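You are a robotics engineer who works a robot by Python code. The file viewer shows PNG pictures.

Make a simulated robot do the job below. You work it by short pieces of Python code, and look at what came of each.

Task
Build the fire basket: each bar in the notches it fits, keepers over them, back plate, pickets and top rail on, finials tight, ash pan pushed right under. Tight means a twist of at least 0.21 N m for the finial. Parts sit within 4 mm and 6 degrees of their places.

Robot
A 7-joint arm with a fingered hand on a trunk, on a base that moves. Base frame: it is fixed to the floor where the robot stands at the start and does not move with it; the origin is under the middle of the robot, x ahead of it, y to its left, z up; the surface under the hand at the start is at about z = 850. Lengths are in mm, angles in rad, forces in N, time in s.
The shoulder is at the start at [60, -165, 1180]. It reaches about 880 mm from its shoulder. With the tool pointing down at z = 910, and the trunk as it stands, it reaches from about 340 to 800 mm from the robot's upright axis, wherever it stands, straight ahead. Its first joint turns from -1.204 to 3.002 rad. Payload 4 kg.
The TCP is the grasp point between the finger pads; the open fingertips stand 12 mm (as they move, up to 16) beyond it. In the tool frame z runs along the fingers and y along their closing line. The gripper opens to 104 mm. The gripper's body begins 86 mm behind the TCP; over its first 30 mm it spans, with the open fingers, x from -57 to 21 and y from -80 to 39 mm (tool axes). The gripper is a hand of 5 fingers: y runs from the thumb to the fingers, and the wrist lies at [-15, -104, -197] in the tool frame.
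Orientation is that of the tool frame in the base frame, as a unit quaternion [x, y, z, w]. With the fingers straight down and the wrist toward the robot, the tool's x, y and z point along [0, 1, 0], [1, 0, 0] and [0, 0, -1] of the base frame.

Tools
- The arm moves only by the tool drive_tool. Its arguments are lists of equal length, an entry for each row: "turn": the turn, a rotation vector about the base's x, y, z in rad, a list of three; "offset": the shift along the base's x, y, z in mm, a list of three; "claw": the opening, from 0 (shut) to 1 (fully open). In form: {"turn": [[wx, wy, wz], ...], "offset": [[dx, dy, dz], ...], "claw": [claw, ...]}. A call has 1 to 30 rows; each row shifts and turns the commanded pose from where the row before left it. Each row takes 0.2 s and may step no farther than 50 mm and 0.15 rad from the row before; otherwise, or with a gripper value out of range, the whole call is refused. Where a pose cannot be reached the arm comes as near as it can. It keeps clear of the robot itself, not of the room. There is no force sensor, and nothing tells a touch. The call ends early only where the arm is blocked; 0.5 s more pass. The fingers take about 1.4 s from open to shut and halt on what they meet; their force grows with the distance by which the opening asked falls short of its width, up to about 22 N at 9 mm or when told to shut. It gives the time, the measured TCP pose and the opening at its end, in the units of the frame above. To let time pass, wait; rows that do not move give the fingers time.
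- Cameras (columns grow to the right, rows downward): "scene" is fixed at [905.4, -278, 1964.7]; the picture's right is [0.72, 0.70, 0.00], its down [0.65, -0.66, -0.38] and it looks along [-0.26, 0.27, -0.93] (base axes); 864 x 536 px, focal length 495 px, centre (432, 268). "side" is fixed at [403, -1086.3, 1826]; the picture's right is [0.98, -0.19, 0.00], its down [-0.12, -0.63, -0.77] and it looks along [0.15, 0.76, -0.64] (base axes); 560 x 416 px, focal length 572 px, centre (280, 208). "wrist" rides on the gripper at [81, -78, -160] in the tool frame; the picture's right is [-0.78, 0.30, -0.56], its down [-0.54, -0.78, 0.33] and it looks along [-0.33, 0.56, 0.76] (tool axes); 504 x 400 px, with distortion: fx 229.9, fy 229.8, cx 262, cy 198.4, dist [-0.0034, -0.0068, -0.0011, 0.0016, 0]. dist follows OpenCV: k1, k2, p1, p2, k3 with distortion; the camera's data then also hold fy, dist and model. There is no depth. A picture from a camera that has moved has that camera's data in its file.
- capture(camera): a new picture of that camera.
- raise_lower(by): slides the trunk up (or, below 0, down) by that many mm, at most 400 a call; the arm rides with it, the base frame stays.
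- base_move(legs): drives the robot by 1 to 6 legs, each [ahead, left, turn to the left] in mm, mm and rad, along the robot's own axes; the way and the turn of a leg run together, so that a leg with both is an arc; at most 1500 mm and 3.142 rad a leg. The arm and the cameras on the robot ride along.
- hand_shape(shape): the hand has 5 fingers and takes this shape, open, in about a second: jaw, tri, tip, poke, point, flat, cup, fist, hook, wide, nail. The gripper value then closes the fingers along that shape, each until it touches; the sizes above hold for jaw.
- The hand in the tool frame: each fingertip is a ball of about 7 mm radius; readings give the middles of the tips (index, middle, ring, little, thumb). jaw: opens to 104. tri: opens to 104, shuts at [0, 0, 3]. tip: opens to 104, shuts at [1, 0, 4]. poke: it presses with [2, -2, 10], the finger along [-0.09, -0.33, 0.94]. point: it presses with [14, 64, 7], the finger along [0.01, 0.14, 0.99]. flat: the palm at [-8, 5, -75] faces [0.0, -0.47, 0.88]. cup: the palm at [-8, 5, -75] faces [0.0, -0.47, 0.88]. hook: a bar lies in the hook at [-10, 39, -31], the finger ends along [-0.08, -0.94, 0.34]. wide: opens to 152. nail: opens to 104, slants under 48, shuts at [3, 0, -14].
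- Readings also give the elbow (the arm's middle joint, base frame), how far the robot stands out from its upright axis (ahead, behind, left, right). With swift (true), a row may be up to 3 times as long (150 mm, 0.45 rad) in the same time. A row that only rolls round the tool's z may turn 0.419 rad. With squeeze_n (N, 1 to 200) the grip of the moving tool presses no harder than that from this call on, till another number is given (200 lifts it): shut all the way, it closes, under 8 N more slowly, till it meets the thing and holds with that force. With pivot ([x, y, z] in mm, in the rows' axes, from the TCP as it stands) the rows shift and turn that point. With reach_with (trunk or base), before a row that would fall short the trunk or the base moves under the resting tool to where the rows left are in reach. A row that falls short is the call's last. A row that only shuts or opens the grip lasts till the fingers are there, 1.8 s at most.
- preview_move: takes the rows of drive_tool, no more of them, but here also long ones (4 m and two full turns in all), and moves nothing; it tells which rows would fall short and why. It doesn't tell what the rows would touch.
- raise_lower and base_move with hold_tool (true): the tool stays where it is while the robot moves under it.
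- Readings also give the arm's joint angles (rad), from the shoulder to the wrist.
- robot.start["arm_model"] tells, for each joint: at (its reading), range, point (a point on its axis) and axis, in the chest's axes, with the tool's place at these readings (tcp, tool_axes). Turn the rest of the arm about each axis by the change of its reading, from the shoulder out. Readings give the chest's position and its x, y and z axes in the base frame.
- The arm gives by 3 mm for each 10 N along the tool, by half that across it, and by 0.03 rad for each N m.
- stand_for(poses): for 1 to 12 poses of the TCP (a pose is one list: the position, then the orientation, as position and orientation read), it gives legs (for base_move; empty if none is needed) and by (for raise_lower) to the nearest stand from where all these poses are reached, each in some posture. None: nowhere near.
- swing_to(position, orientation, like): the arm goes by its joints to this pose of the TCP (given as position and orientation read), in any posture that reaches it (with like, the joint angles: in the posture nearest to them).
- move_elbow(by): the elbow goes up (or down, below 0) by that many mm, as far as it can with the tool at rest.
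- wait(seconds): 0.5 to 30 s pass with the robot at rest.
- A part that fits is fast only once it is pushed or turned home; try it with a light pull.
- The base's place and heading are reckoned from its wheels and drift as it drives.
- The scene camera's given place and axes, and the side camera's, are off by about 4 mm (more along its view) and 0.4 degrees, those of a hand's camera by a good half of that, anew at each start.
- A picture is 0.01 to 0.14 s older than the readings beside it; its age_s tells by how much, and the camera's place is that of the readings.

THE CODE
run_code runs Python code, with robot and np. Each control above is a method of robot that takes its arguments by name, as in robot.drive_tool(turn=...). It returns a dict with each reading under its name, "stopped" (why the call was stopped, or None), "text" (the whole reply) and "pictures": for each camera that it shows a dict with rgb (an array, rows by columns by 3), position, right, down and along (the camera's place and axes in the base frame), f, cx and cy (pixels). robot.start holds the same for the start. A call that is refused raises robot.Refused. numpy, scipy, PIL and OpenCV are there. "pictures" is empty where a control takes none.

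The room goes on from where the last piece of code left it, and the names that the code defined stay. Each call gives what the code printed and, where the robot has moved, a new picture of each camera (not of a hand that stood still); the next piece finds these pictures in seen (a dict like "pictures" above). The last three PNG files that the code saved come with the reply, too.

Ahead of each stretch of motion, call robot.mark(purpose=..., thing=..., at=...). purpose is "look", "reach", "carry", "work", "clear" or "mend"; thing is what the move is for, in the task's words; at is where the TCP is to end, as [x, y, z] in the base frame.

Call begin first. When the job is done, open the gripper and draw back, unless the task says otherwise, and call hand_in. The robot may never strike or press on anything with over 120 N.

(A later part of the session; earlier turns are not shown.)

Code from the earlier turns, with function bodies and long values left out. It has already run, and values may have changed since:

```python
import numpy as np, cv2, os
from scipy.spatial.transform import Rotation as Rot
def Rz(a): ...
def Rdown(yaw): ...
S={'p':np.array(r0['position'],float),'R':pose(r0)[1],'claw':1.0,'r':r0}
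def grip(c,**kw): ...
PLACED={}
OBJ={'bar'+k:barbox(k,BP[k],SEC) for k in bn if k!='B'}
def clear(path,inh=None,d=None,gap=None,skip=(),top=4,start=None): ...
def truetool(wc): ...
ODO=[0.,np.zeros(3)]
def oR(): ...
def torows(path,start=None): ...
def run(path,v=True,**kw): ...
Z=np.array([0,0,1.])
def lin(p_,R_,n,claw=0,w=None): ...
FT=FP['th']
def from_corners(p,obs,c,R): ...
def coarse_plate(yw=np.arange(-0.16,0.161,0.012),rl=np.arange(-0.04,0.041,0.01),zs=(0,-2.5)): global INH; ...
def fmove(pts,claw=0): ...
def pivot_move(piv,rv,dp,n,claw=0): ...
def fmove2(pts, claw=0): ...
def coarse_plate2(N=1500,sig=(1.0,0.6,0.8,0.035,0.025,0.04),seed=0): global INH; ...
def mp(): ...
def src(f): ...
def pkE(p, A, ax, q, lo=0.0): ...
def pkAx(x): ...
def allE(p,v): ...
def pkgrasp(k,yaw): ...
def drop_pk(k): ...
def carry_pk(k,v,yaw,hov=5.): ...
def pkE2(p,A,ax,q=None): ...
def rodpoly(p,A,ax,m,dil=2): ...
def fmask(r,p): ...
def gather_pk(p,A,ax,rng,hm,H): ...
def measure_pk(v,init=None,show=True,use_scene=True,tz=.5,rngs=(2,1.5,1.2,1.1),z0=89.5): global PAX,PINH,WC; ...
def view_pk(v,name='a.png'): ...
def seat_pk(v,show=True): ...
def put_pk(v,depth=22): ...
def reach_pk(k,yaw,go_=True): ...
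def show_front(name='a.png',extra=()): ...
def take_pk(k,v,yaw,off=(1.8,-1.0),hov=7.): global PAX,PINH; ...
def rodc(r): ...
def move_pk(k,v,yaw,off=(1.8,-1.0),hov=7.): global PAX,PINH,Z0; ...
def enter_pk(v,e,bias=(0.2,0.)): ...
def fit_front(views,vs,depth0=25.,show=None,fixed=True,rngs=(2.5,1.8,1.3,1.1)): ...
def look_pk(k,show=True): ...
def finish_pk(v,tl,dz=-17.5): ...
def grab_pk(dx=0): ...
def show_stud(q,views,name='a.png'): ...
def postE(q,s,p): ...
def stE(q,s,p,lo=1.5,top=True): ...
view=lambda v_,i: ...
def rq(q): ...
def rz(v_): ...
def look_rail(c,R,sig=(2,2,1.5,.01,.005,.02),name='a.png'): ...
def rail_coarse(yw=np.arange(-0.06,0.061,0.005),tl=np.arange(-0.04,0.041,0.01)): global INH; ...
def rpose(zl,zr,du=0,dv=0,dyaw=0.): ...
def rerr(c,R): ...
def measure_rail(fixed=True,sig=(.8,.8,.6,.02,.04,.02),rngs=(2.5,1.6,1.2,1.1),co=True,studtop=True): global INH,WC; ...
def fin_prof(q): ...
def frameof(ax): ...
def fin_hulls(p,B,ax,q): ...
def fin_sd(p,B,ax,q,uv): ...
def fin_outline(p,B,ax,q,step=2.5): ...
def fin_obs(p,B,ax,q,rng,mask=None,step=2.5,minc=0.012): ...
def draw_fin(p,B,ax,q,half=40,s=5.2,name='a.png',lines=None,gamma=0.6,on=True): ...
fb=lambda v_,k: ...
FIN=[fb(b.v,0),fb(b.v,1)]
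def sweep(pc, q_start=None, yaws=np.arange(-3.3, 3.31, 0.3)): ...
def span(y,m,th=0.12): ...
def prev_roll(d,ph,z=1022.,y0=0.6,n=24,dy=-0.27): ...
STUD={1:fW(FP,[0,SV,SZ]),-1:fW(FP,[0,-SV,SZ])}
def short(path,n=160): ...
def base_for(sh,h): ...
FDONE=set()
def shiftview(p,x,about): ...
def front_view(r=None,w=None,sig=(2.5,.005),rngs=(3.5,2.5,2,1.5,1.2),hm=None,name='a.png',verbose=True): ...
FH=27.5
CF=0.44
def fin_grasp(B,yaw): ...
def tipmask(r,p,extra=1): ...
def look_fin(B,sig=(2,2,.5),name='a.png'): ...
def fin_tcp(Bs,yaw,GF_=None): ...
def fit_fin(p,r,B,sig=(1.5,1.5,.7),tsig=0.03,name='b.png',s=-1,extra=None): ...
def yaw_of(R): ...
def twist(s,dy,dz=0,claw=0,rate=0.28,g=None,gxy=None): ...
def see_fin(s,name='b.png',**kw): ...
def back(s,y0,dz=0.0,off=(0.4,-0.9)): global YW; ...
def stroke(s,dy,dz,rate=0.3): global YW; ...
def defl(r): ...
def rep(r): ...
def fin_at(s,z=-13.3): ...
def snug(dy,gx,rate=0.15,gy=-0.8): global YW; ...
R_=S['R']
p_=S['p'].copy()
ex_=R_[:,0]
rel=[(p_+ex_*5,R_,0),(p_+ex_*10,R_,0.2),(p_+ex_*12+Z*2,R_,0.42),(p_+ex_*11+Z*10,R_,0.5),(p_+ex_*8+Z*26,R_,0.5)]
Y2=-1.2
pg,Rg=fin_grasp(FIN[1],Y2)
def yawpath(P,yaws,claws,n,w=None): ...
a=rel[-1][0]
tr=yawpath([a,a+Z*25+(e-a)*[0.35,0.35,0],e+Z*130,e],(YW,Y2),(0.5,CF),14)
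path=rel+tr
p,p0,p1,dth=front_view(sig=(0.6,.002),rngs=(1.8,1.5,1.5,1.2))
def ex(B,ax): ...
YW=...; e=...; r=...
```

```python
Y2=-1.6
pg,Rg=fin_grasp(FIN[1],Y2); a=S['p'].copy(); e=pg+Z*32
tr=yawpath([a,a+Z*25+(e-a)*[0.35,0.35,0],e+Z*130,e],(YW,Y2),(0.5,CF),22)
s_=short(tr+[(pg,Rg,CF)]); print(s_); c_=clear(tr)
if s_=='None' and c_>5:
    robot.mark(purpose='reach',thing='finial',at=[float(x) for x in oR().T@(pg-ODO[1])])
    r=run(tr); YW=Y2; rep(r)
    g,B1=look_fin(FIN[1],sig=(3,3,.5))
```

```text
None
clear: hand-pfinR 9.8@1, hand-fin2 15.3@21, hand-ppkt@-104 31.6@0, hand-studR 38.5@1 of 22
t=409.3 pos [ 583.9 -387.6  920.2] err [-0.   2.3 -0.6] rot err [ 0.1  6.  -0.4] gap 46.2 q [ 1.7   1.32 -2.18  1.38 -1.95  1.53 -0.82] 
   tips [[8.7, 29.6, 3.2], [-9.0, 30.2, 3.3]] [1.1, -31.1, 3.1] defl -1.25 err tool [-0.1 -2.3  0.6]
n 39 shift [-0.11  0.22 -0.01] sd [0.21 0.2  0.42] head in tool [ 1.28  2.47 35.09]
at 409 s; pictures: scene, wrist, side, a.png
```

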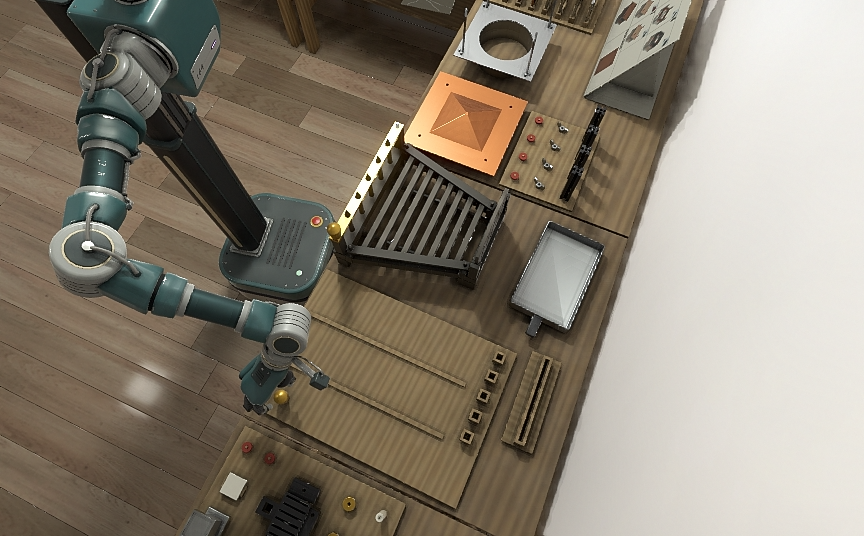

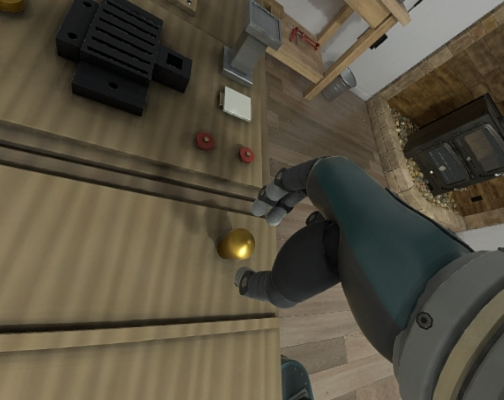

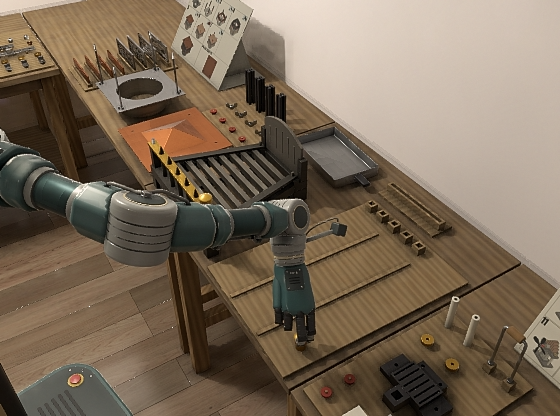

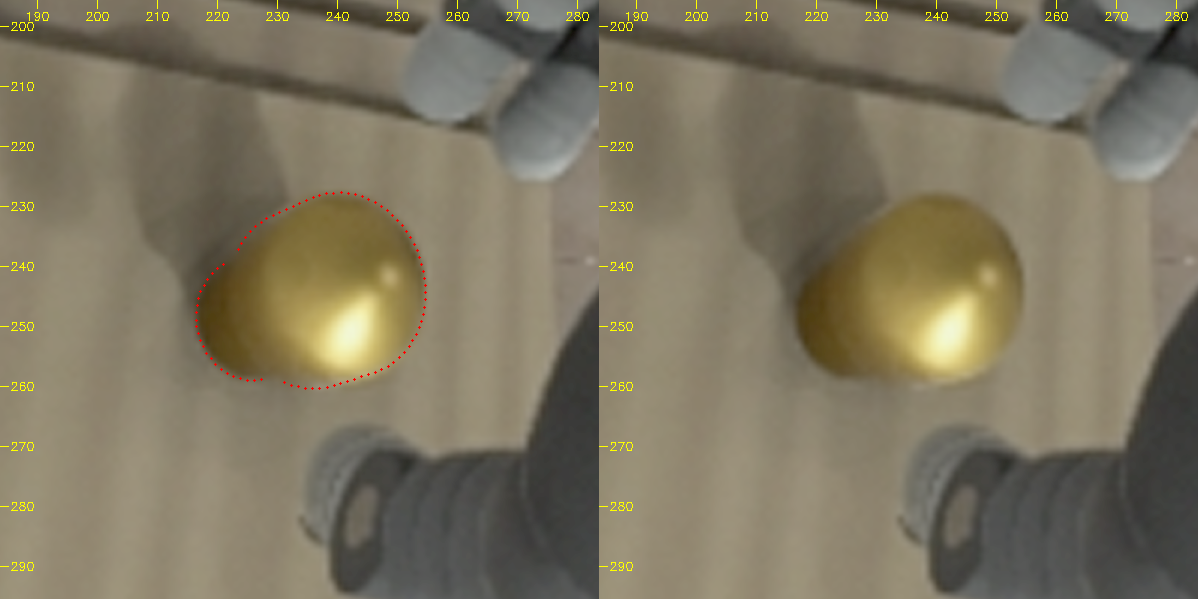

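```python
p_=S['p']+S['R']@np.array([0.8,1.6,31.6])
r=run(lin(p_,S['R'],4,claw=0.40,w=[0.3,0.68,0.92,1.0])); rep(r)
g,B1=look_fin(B1)
```

```text
t=411.1 pos [ 584.7 -391.   889.5] err [0.  0.5 0.3] rot err [ 0.1  6.  -4.4] gap 41.6 q [ 1.62  1.28 -2.18  1.33 -1.93  1.45 -0.79] 
   tips [[8.5, 28.1, 4.2], [-9.3, 28.6, 3.6]] [-0.2, -28.6, 3.9] defl -0.2 err tool [-0.  -0.5 -0.3]
n 43 shift [-0.22 -0.23 -0.04] sd [0.21 0.19 0.38] head in tool [ 0.41 -0.5   4.18]
at 411 s; pictures: scene, wrist, side, a.png
```

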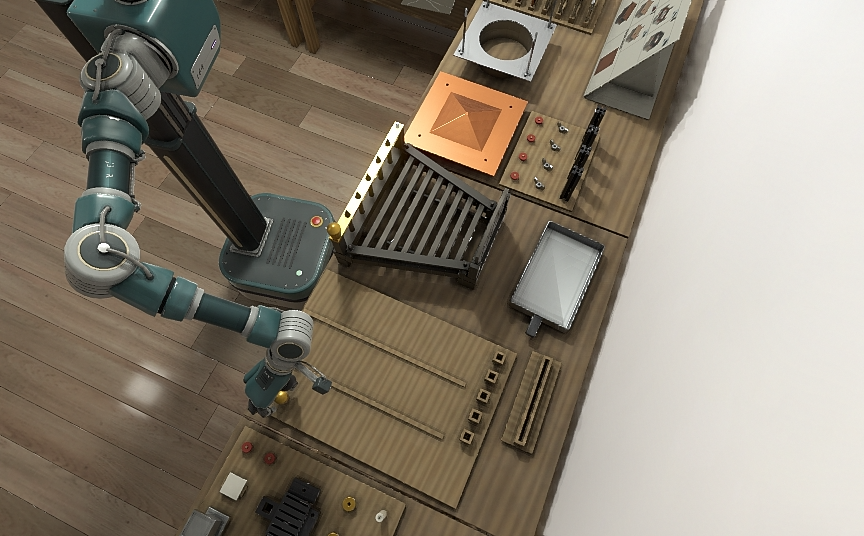

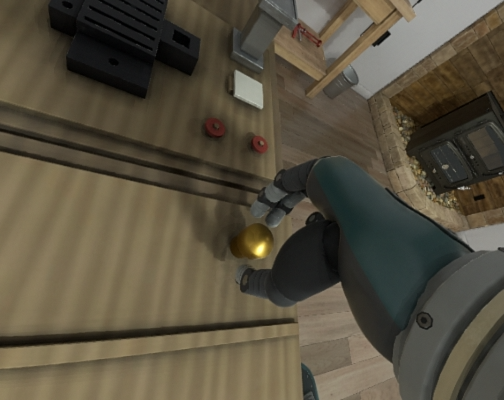

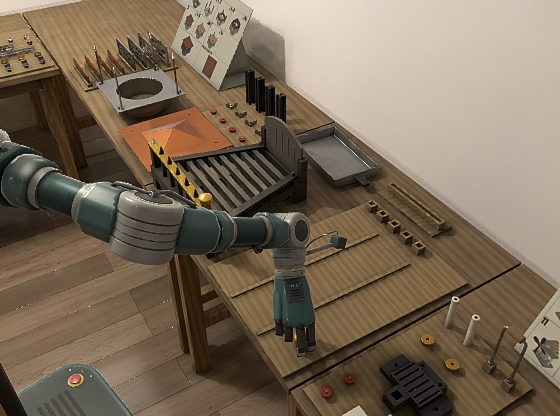

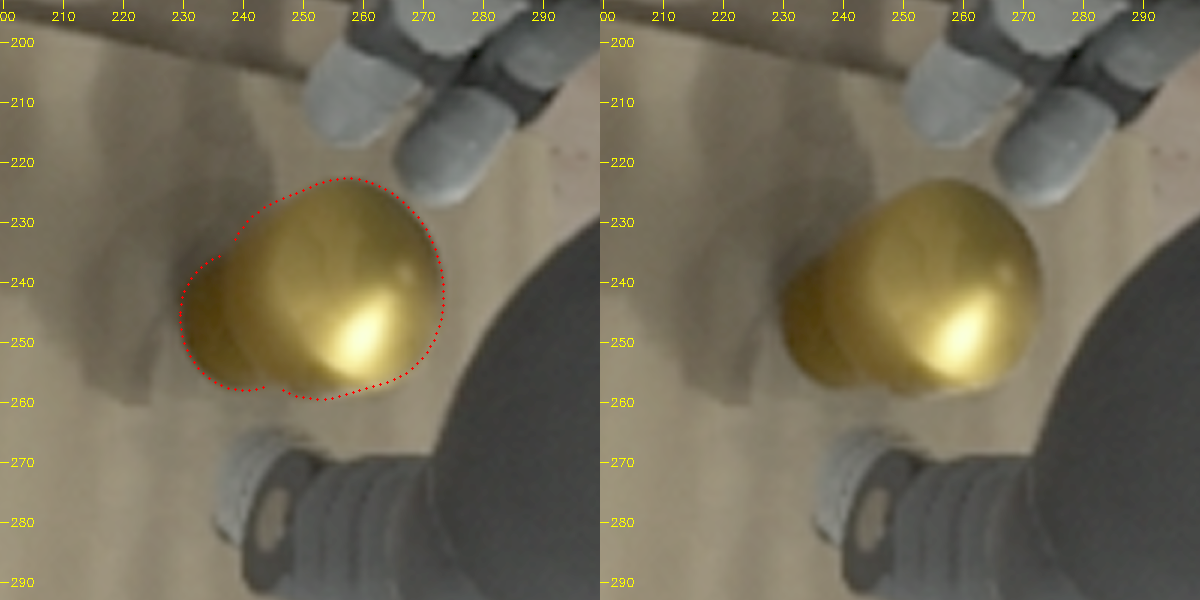

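```python
r=grip(0.0,squeeze_n=17); rep(r)
g,B1=look_fin(B1); OBJ.pop('fin2',None)
GF=np.array([0.4,-0.4,4.0])
for Y0 in (FT+1.0,FT+1.1,FT+1.2):
    pt,Rt=fin_tcp(STUD[1]+Z*5,Y0); a=S['p'].copy()
    tr=yawpath([a,a+Z*300,pt+Z*45+(a-pt)*[0.45,0.45,0],pt+Z*75,pt],(YW,Y0),(0,0),24)
    tp=[(pt-Z*12,Rdown(Y0-0.5*k),0) for k in range(0,13)]
    x=robot.preview_move(**torows(tr[1::2]+tp)); print(Y0,x['text'][:230])
clear(tr,inh=(np.array([0,0,11.4]),np.eye(3)),d=[29,29,40],gap=25,top=6)
for x,y in zip(tr,[(a,S['R'],0)]+tr): print(np.round(x[0],0),round(yaw_of(x[1]),2),np.linalg.norm(x[0]-y[0]).round(1),Rot.from_matrix(x[1]@y[1].T).magnitude().round(3))
```

```text
t=412.8 pos [ 584.7 -390.9  889.5] err [0.  0.6 0.3] rot err [-1.9  6.  -4.4] gap 22.0 q [ 1.62  1.28 -2.18  1.33 -1.93  1.45 -0.79] 
   tips [[9.1, 16.8, 3.3], [-9.1, 16.5, 4.4]] [-0.6, -19.8, 3.4] defl 0.6 err tool [-0.  -0.6 -0.3]
n 18 shift [ 0.18 -0.16 -0.04] sd [0.26 0.26 0.45] head in tool [ 0.58 -0.23  4.22]
1.361689914618642 every row is in reach
fingertips at the last pose, as now bent (base frame): [[308.0, 243.0, 1027.0], [326.0, 245.0, 1027.0], [343.0, 222.0, 1092.0], [354.0, 222.0, 1098.0], [319.0, 207.0, 1028.0]]
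1.4616899146186422 every row is in reach
fingertips at the last pose, as now bent (base frame): [[306.0, 242.0, 1027.0], [324.0, 245.0, 1027.0], [344.0, 225.0, 1092.0], [355.0, 226.0, 1098.0], [321.0, 207.0, 1028.0]]
1.561689914618642 every row is in reach
fingertips at the last pose, as now bent (base frame): [[304.0, 241.0, 1027.0], [322.0, 246.0, 1027.0], [344.0, 227.0, 1092.0], [354.0, 229.0, 1098.0], [323.0, 208.0, 1028.0]]
clear: held-studL 5.9@23, held-table 14.9@0, held-prail 18.4@23, held-postL 24.9@23, held-ppkt@104 24.9@22, hand-studL 30.1@23 of 24
Traceback (most recent call last):
  File "code254", line 10, in <module>
    for x,y in zip(tr,[(a,S['R'],0)]+tr): print(np.round(x[0],0),round(yaw_of(x[1]),2),np.linalg.norm(x[0]-y[0]).round(1),Rot.from_matrix(x[1]@y[1].T).magnitude().round(3))
                                                                                                                          ^^^^^^^^^^^^^^^^^^^^^^^^^^^^^^^^^^^^^^^^^^^^^^
AttributeError: 'float' object has no attribute 'round'
at 413 s; pictures: scene, wrist, side, a.png
```

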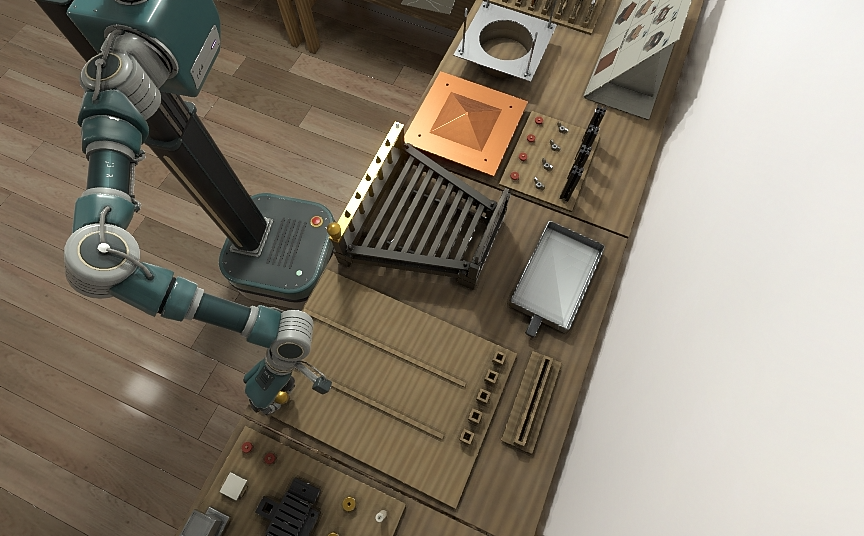

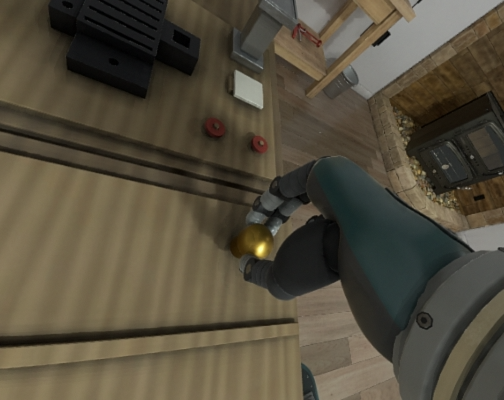

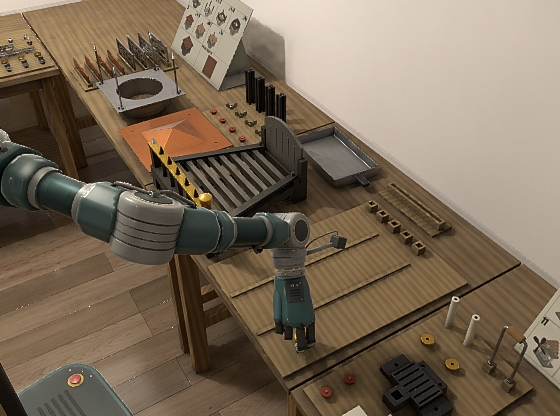

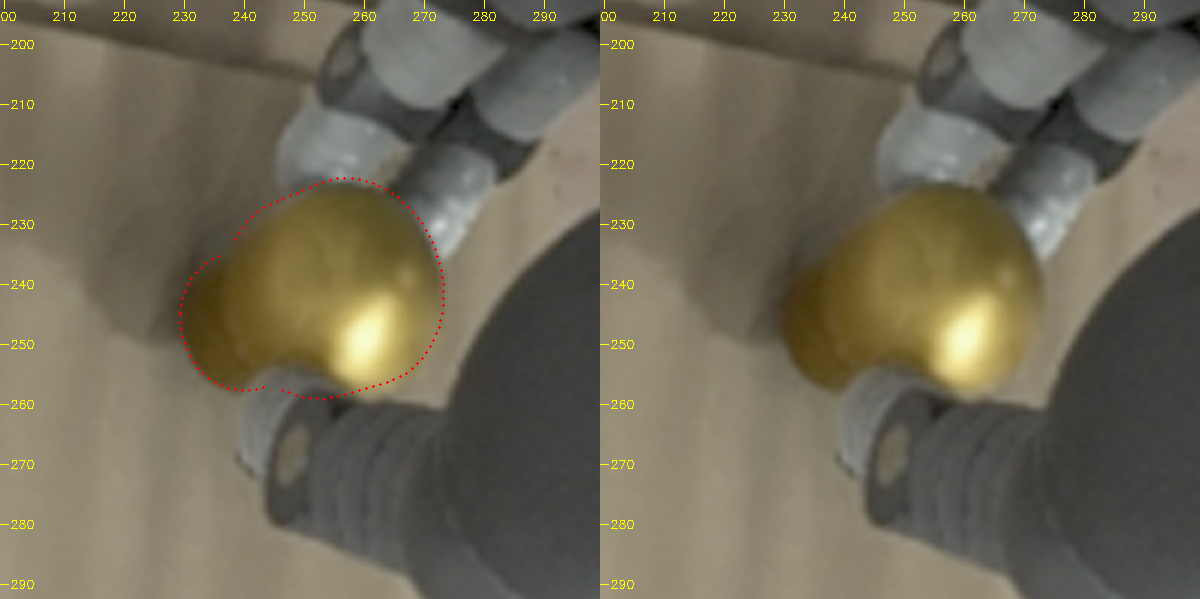

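```python
pt,Rt=fin_tcp(STUD[1]+Z*7,Y0)
tr=yawpath([a,a+Z*300,pt+Z*45+(a-pt)*[0.45,0.45,0],pt+Z*95,pt],(YW,Y0),(0,0),25)
st_=np.array([(np.linalg.norm(x[0]-y[0]),Rot.from_matrix(x[1]@y[1].T).magnitude()) for x,y in zip(tr,[(a,S['R'],0)]+tr)]); print(st_.max(0)); print(np.round([x[0] for x in tr]))
s_=short(tr); c_=clear(tr,inh=(np.array([0,0,11.4]),np.eye(3)),d=[29,29,40],gap=25,top=7)
if s_=='None' and c_>5 and st_[:,0].max()<48 and st_[:,1].max()<0.148:
    robot.mark(purpose='carry',thing='finial',at=[float(x) for x in oR().T@(pt-Z*15-ODO[1])])
    r=run(tr); YW=Y0; rep(r); print(r["joints allow a turn about the tool's z of"])
    p,p0,p1,dth=front_view(sig=(1.0,.003),rngs=(2.5,2,1.5,1.2))
    pm,Rm=truetool(p); Bf,ax=fit_fin(p,r,pm+Rm@GF-Z*FH,s=1)
```

```text
[34.31514771  0.13340464]
[[ 584. -391.  910.]
 [ 583. -387.  944.]
 [ 579. -377.  976.]
 [ 572. -362. 1007.]
 [ 563. -342. 1033.]
 [ 552. -317. 1054.]
 [ 540. -290. 1070.]
 [ 528. -260. 1083.]
 [ 515. -230. 1092.]
 [ 501. -199. 1099.]
 [ 488. -168. 1104.]
 [ 474. -137. 1108.]
 [ 461. -105. 1110.]
 [ 447.  -74. 1111.]
 [ 433.  -42. 1112.]
 [ 420.  -11. 1112.]
 [ 406.   21. 1111.]
 [ 392.   52. 1109.]
 [ 379.   83. 1106.]
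 [ 365.  115. 1103.]
 [ 352.  146. 1098.]
 [ 338.  176. 1089.]
 [ 326.  205. 1075.]
 [ 319.  220. 1056.]
 [ 319.  222. 1044.]]
clear: held-studL 7.9@24, held-table 14.7@0, held-prail 20.4@24, held-postL 26.9@24, held-ppkt@104 30.6@23, hand-studL 31.9@24, hand-table 35.1@0 of 25
t=418.5 pos [ 319.6  221.4 1044.6] err [ 0.9 -0.4  0.3] rot err [-0.  -2.  -6.5] gap 21.1 q [ 1.7   0.58 -1.8   1.89 -1.78  0.79 -2.71] 
   tips [[9.1, 16.8, 3.3], [-8.0, 16.8, 2.2]] [1.1, -20.2, 4.1] defl -0.55 err tool [-0.9 -0.4 -0.3]
[6.109, 0.0]
n [18, 1, 42, 36] rms [1.5, 0.7, 0.5, 0.6] view [-0.16 -0.56 -0.24] [0.4 1.2 1.3] odo [-1.0138  0.5412 -0.0037] rail [-0.2223  0.03    0.0007]
true-read [-1.4   0.94  0.4 ] [ 1.4 -0.1 -4.9]
n 38 rms 0.22 head in tool [ 0.32 -0.66  3.7 ] ax [0.004 0.011 1.   ] sd [0.32 0.31 0.53] [0.009 0.011] base-stud [0.18 1.2  7.76]
at 418 s; pictures: scene, wrist, side, a.png, b.png
```

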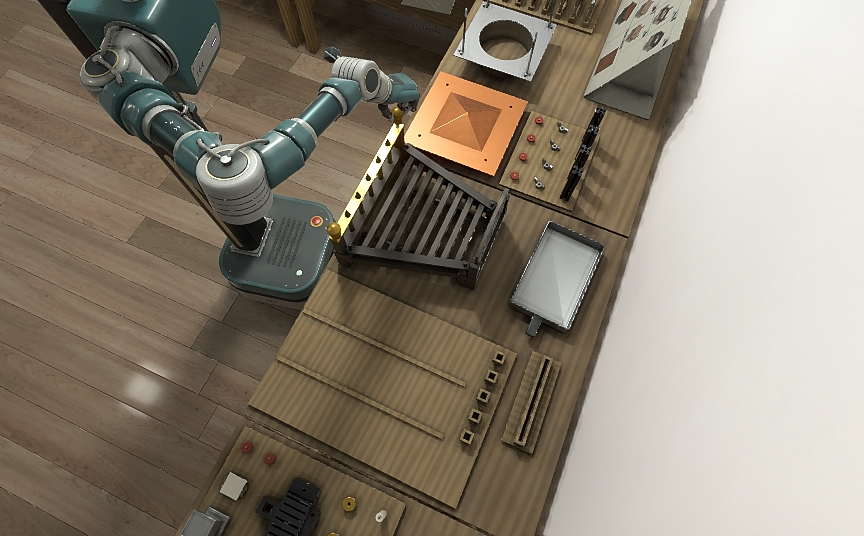

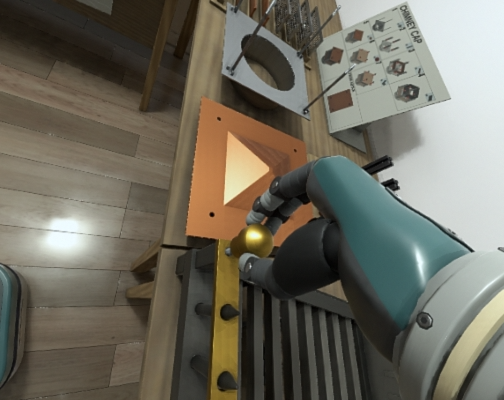

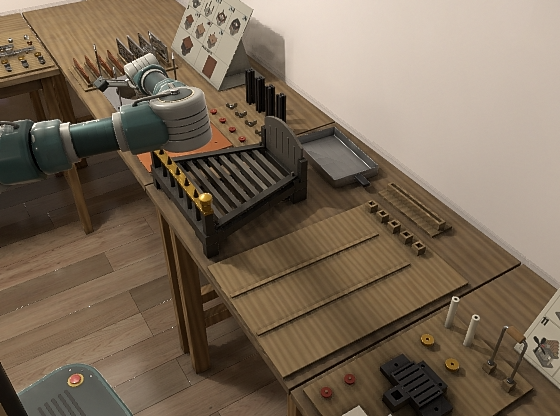

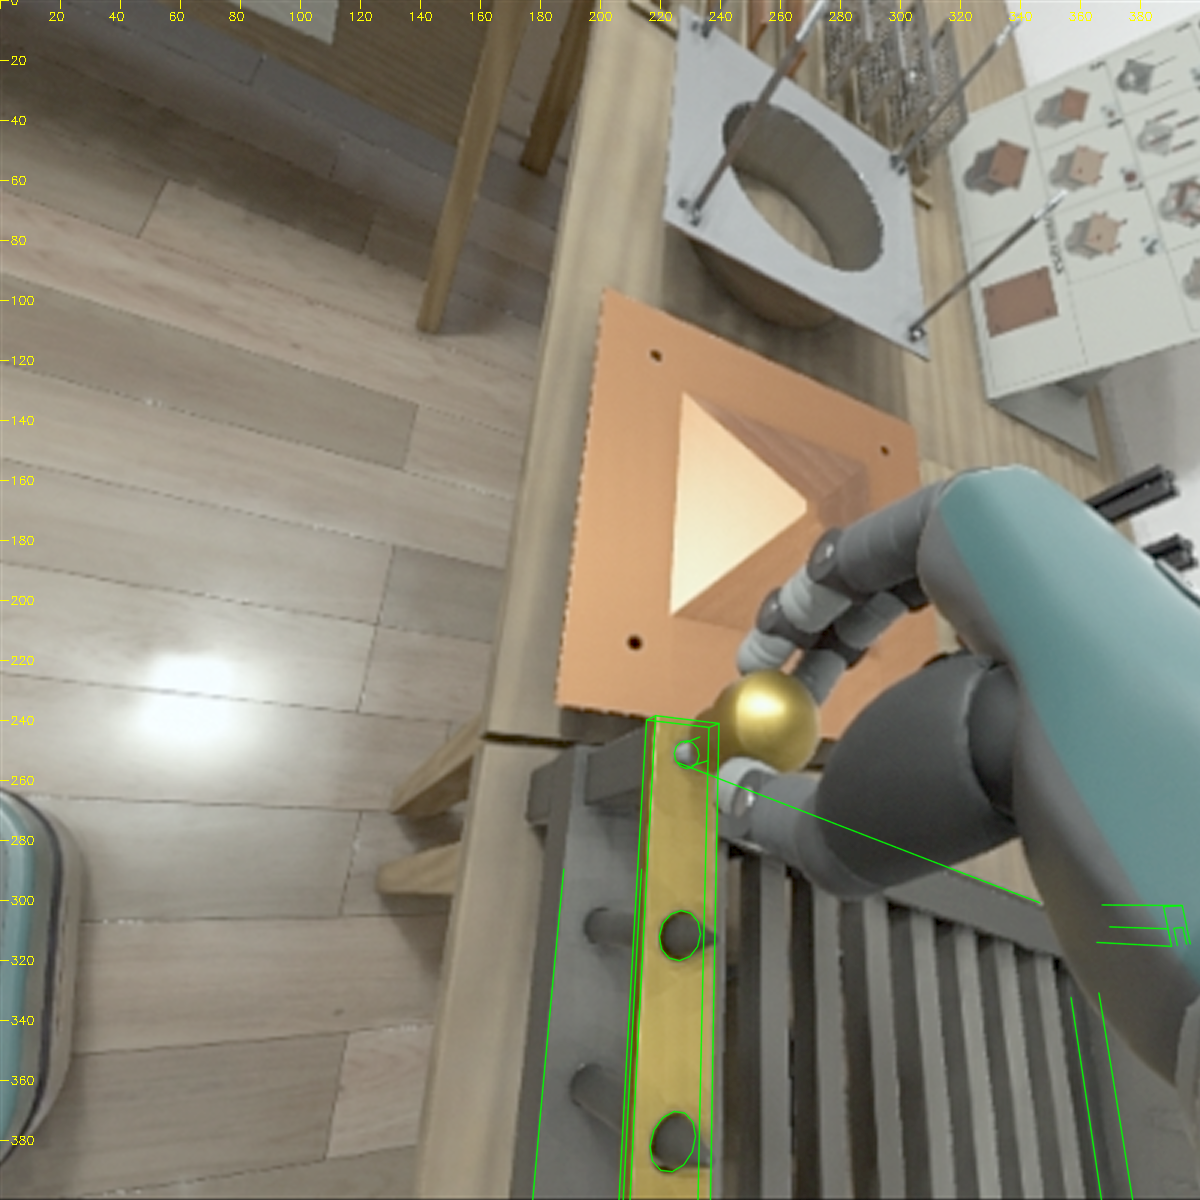

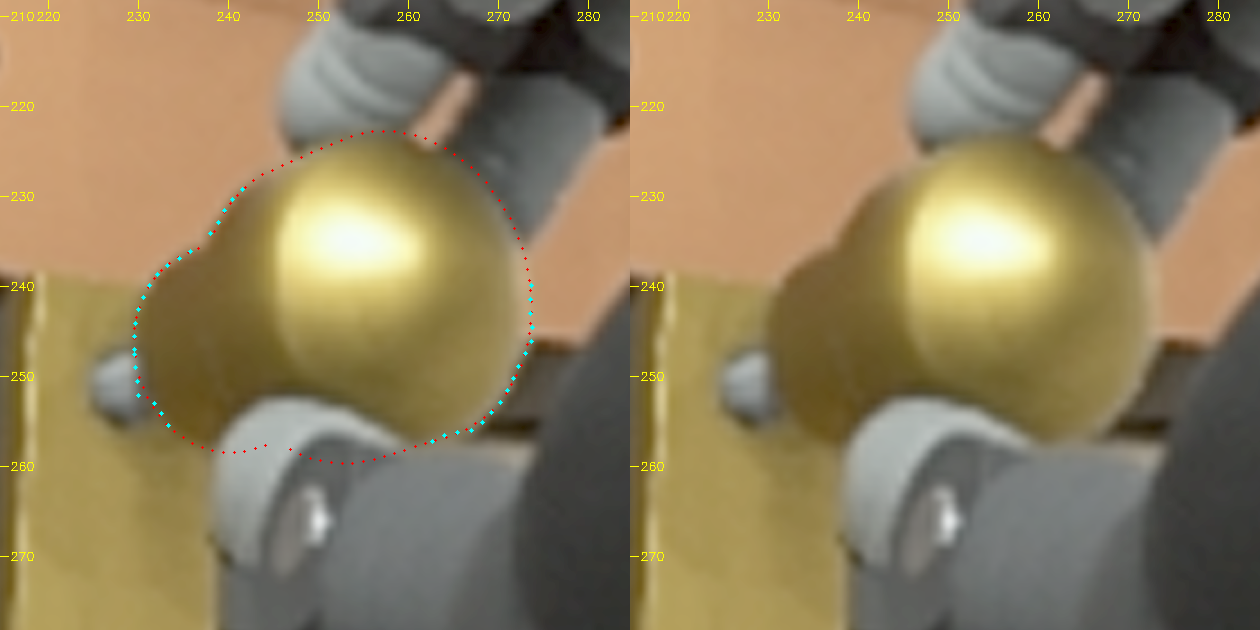

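```python
p_=S['p']+np.array([0.0,-1.0,0])
r=run([(p_-Z*3,S['R'],0),(p_-Z*6.5,S['R'],0),(p_-Z*9.5,S['R'],0),(p_-Z*12,S['R'],0)]); rep(r)
def see_fin(s,name='b.png',con=True,**kw):
    r=S['r']; p,p0,p1,dth=front_view(name=None,verbose=False,sig=(0.7,.002),rngs=(2,1.5,1.5,1.2)); pm,Rm=truetool(p); Bg=pm+Rm@GF-Z*FH
    print('tcp true',np.round(pm-STUD[s],2),'true-read',np.round(p1-p0,2))
    def ex(B,ax): return np.r_[(B-STUD[s])[:2]/0.25,ax[:2]/0.008]
    return fit_fin(p,r,Bg,s=s,name=name,extra=ex if con else None,**kw)+(p,)
FDONE.add(1)
Bf,ax,p=see_fin(1,con=False)
```

```text
t=419.6 pos [ 319.2  221.1 1032.9] err [0.5 0.3 0.6] rot err [-0.  -4.   1.5] gap 20.6 q [ 1.69  0.58 -1.82  1.89 -1.8   0.76 -2.71] 
   tips [[9.1, 16.8, 3.3], [-8.0, 16.8, 2.2]] [1.1, -20.2, 4.1] defl -0.55 err tool [-0.5  0.3 -0.6]
tcp true [ 0.26  0.06 27.38] true-read [-0.23 -0.27  0.66]
n 38 rms 0.17 head in tool [ 0.3  -0.57  3.76] ax [0.002 0.01  1.   ] sd [0.31 0.33 0.52] [0.009 0.011] base-stud [-0.07 -0.79 -3.89]
at 420 s; pictures: scene, wrist, side, b.png
```

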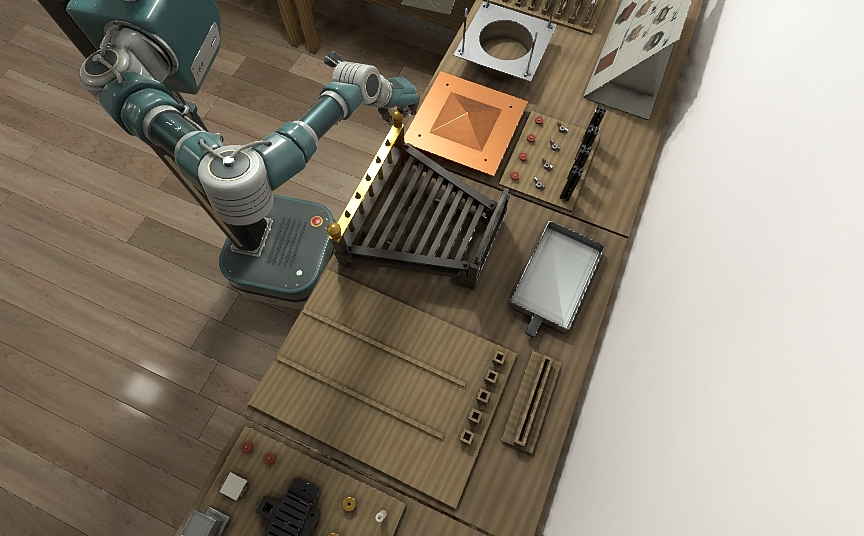

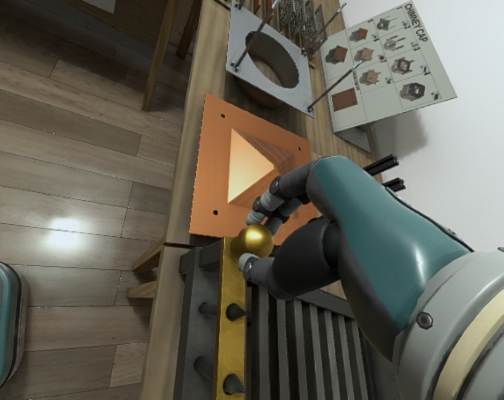

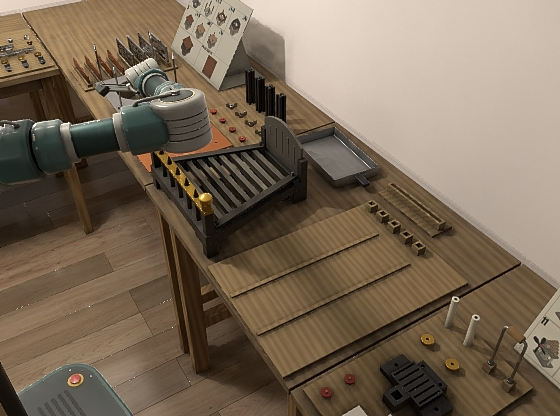

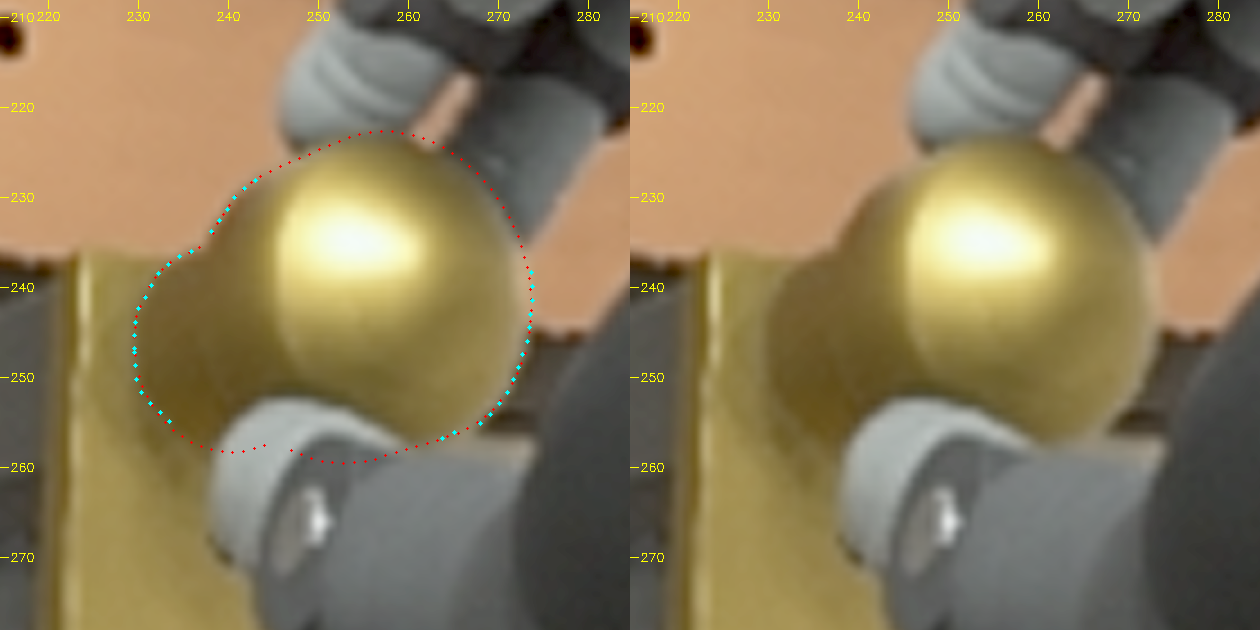

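```python
p_=S['p']+np.array([0,0.3,0])
r=run([(p_-Z*2.5,S['R'],0),(p_-Z*4.8,S['R'],0),(p_-Z*6.4,S['R'],0)]); rep(r)
Bf,ax,p=see_fin(1,name=None)
GF=np.array([0.2,-0.6,3.8])
path=twist(1,-5.95,-0.4,rate=0.3); s_=short(path); print(s_)
if s_=='None' and (Bf-STUD[1])[2]<-6.5:
    robot.mark(purpose='work',thing='finial',at=[float(x) for x in oR().T@(S['p']-ODO[1])])
    r=run(path,squeeze_n=200); YW-=5.95; rep(r); print(r["joints allow a turn about the tool's z of"])
    Bf,ax,p=see_fin(1)
```

```text
t=420.5 pos [ 319.2  221.7 1029.8] err [0.5 0.6 3.9] rot err [ 2.  -4.  -0.5] gap 20.7 q [ 1.68  0.57 -1.82  1.88 -1.81  0.76 -2.71] 
   tips [[9.1, 15.5, 4.4], [-8.7, 17.2, 3.5]] [1.1, -20.2, 4.1] defl -0.9 err tool [-0.5  0.6 -3.9]
tcp true [ 0.99  0.76 22.97] true-read [ 0.25  0.15 -0.27]
n 38 rms 0.22 head in tool [ 0.19 -1.12  3.28] ax [0.014 0.    1.   ] sd [0.24 0.23 0.42] [0.007 0.006] base-stud [ 0.4  -0.35 -7.81]
None
t=425.1 pos [ 318.3  222.4 1028.9] err [0.  0.4 3.4] rot err [ 0.   0.  -6.2] gap 19.3 q [ 1.89  0.48 -2.1   1.76 -1.14  0.53  2.83] 
   tips [[9.1, 15.5, 4.4], [-8.6, 15.3, 2.6]] [1.1, -20.2, 4.1] defl -0.85 err tool [-0.1  0.4 -3.4]
[0.175, -5.934]
tcp true [-0.46  1.79 22.4 ] true-read [-0.52  0.28  0.41]
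n 37 rms 0.39 head in tool [ 0.03 -1.55  4.65] ax [-0.01  -0.001  1.   ] sd [0.19 0.28 0.44] [0.006 0.007] base-stud [ 0.25  0.34 -9.74]
at 425 s; pictures: scene, wrist, side, b.png
```

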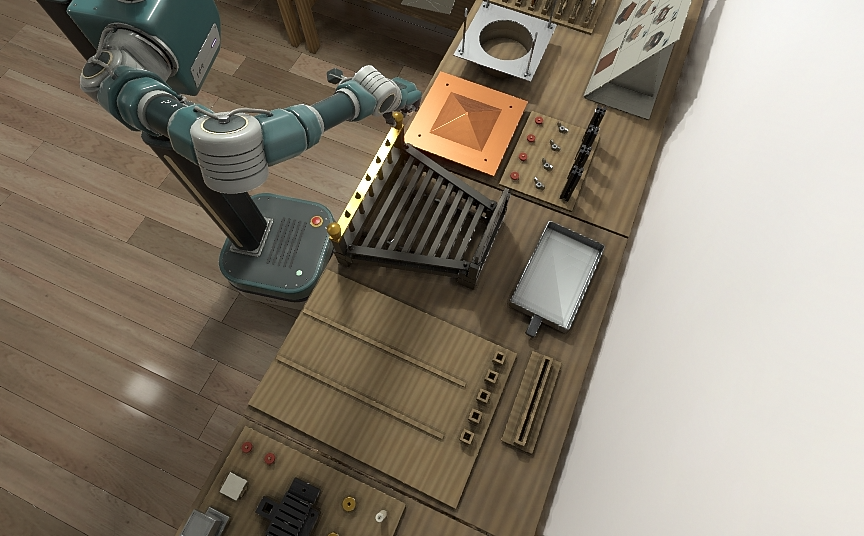

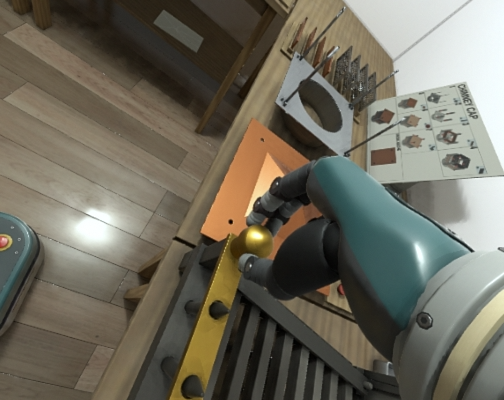

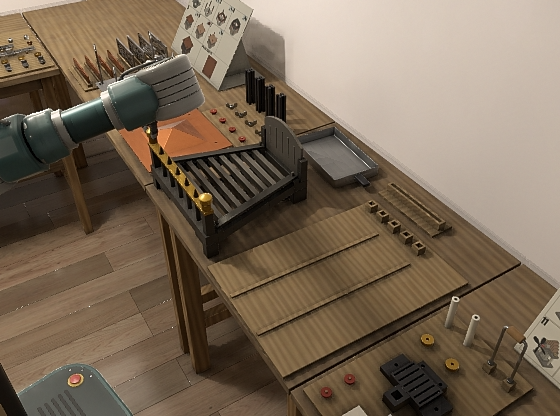

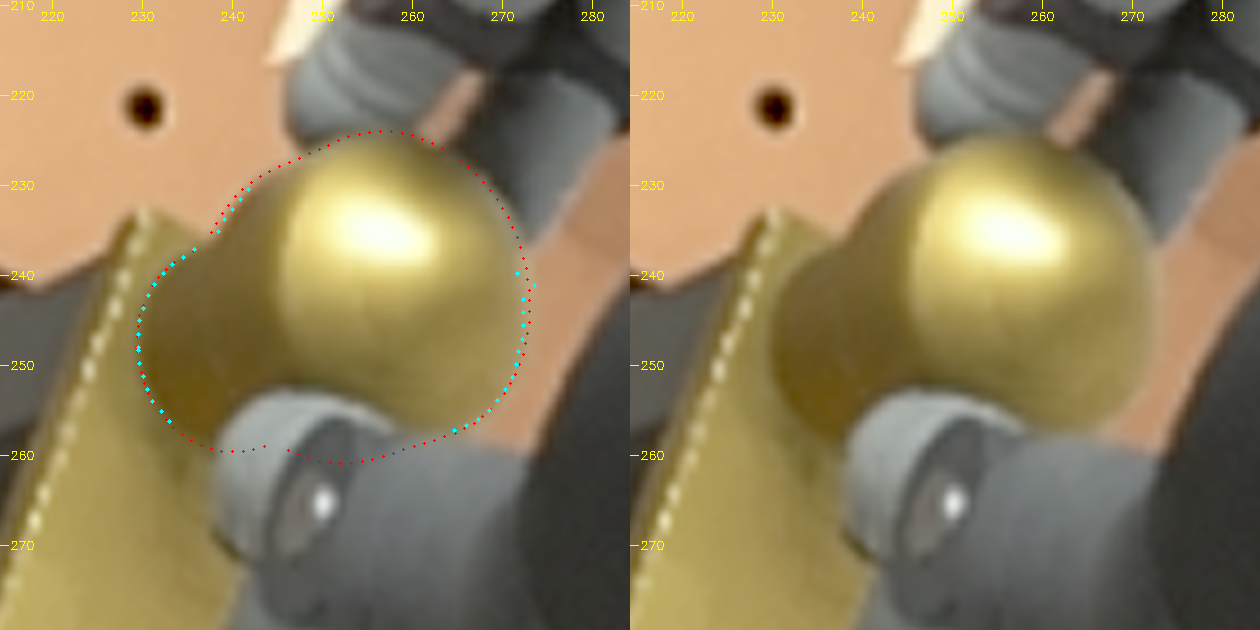

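```python
Bf,ax,p=back(1,Y0,1.7,off=(0.3,-0.6))
Bf,ax,p=stroke(1,-5.95,-1.2)
Bf,ax,p=back(1,Y0,0.0,off=(0.3,-0.6))
Bf,ax,p=stroke(1,-5.95,-1.2)
```

```text
t=431.5 pos [ 317.9  222.6 1027.3] err [-0.9  1.2  0.1] rot err [-2.   2.  -8.5] gap 42.4 q [ 1.94  0.47 -2.15  1.88 -1.69  0.5  -2.62] 
tcp true [-0.2   1.79 21.76] true-read [0.28 0.15 0.13]
n 62 rms 0.49 head in tool [-1.08 -2.08  4.18] ax [ 0.003 -0.004  1.   ] sd [0.21 0.2  0.39] [0.006 0.006] base-stud [ 0.76 -0.21 -9.93]
grip [[8.8, 15.2, 3.6], [-7.6, 16.1, 3.0]] [-0.5, -20.9, 2.2]
t=438.0 pos [ 316.1  222.5 1027.5] err [-2.2  0.5  1.5] rot err [-4.9  5.3 -4.3] gap 18.5 q [ 1.88  0.48 -2.1   1.76 -1.14  0.53  2.83] 
end [[9.1, 13.6, 3.7], [-9.8, 16.3, 2.6]] [-1.4, -20.6, 3.7] [0.175, -5.934]
tcp true [-2.47  1.86 21.28] true-read [-0.15  0.48  0.39]
n 27 rms 0.59 head in tool [-0.92 -2.59  3.99] ax [ 0.09  -0.005  0.996] sd [0.25 0.3  0.46] [0.01  0.008] base-stud [ -3.31  -0.21 -10.1 ]
t=443.7 pos [ 317.7  223.7 1026.3] err [-1.1  2.3  0.3] rot err [ 0.   2.  -4.5] gap 40.5 q [ 1.95  0.47 -2.16  1.88 -1.69  0.49 -2.62] 
tcp true [ 0.47  2.76 20.04] true-read [ 0.11  0.07 -0.16]
n 64 rms 0.46 head in tool [-0.25 -2.78  3.71] ax [ 0.003 -0.001  1.   ] sd [0.2  0.19 0.36] [0.006 0.006] base-stud [ 5.700e-01  1.000e-02 -1.118e+01]
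grip [[9.6, 14.9, 4.0], [-8.9, 16.0, 3.9]] [-1.2, -20.0, 3.3]
t=449.9 pos [ 317.9  222.  1025.1] err [-0.4 -0.   0.3] rot err [ 5.3  4.9 -8.2] gap 17.7 q [ 1.89  0.48 -2.1   1.77 -1.15  0.52  2.84] 
end [[8.6, 14.1, 3.5], [-10.5, 14.4, 2.7]] [-1.8, -20.9, 2.8] [0.175, -5.934]
tcp true [-1.53  2.04 19.37] true-read [-1.35  0.75  0.5 ]
n 32 rms 0.36 head in tool [-1.15 -2.31  4.1 ] ax [-0.002 -0.     1.   ] sd [0.18 0.27 0.43] [0.005 0.007] base-stud [  0.29   0.23 -12.25]
at 450 s; pictures: scene, wrist, side, a.png, b.png
```

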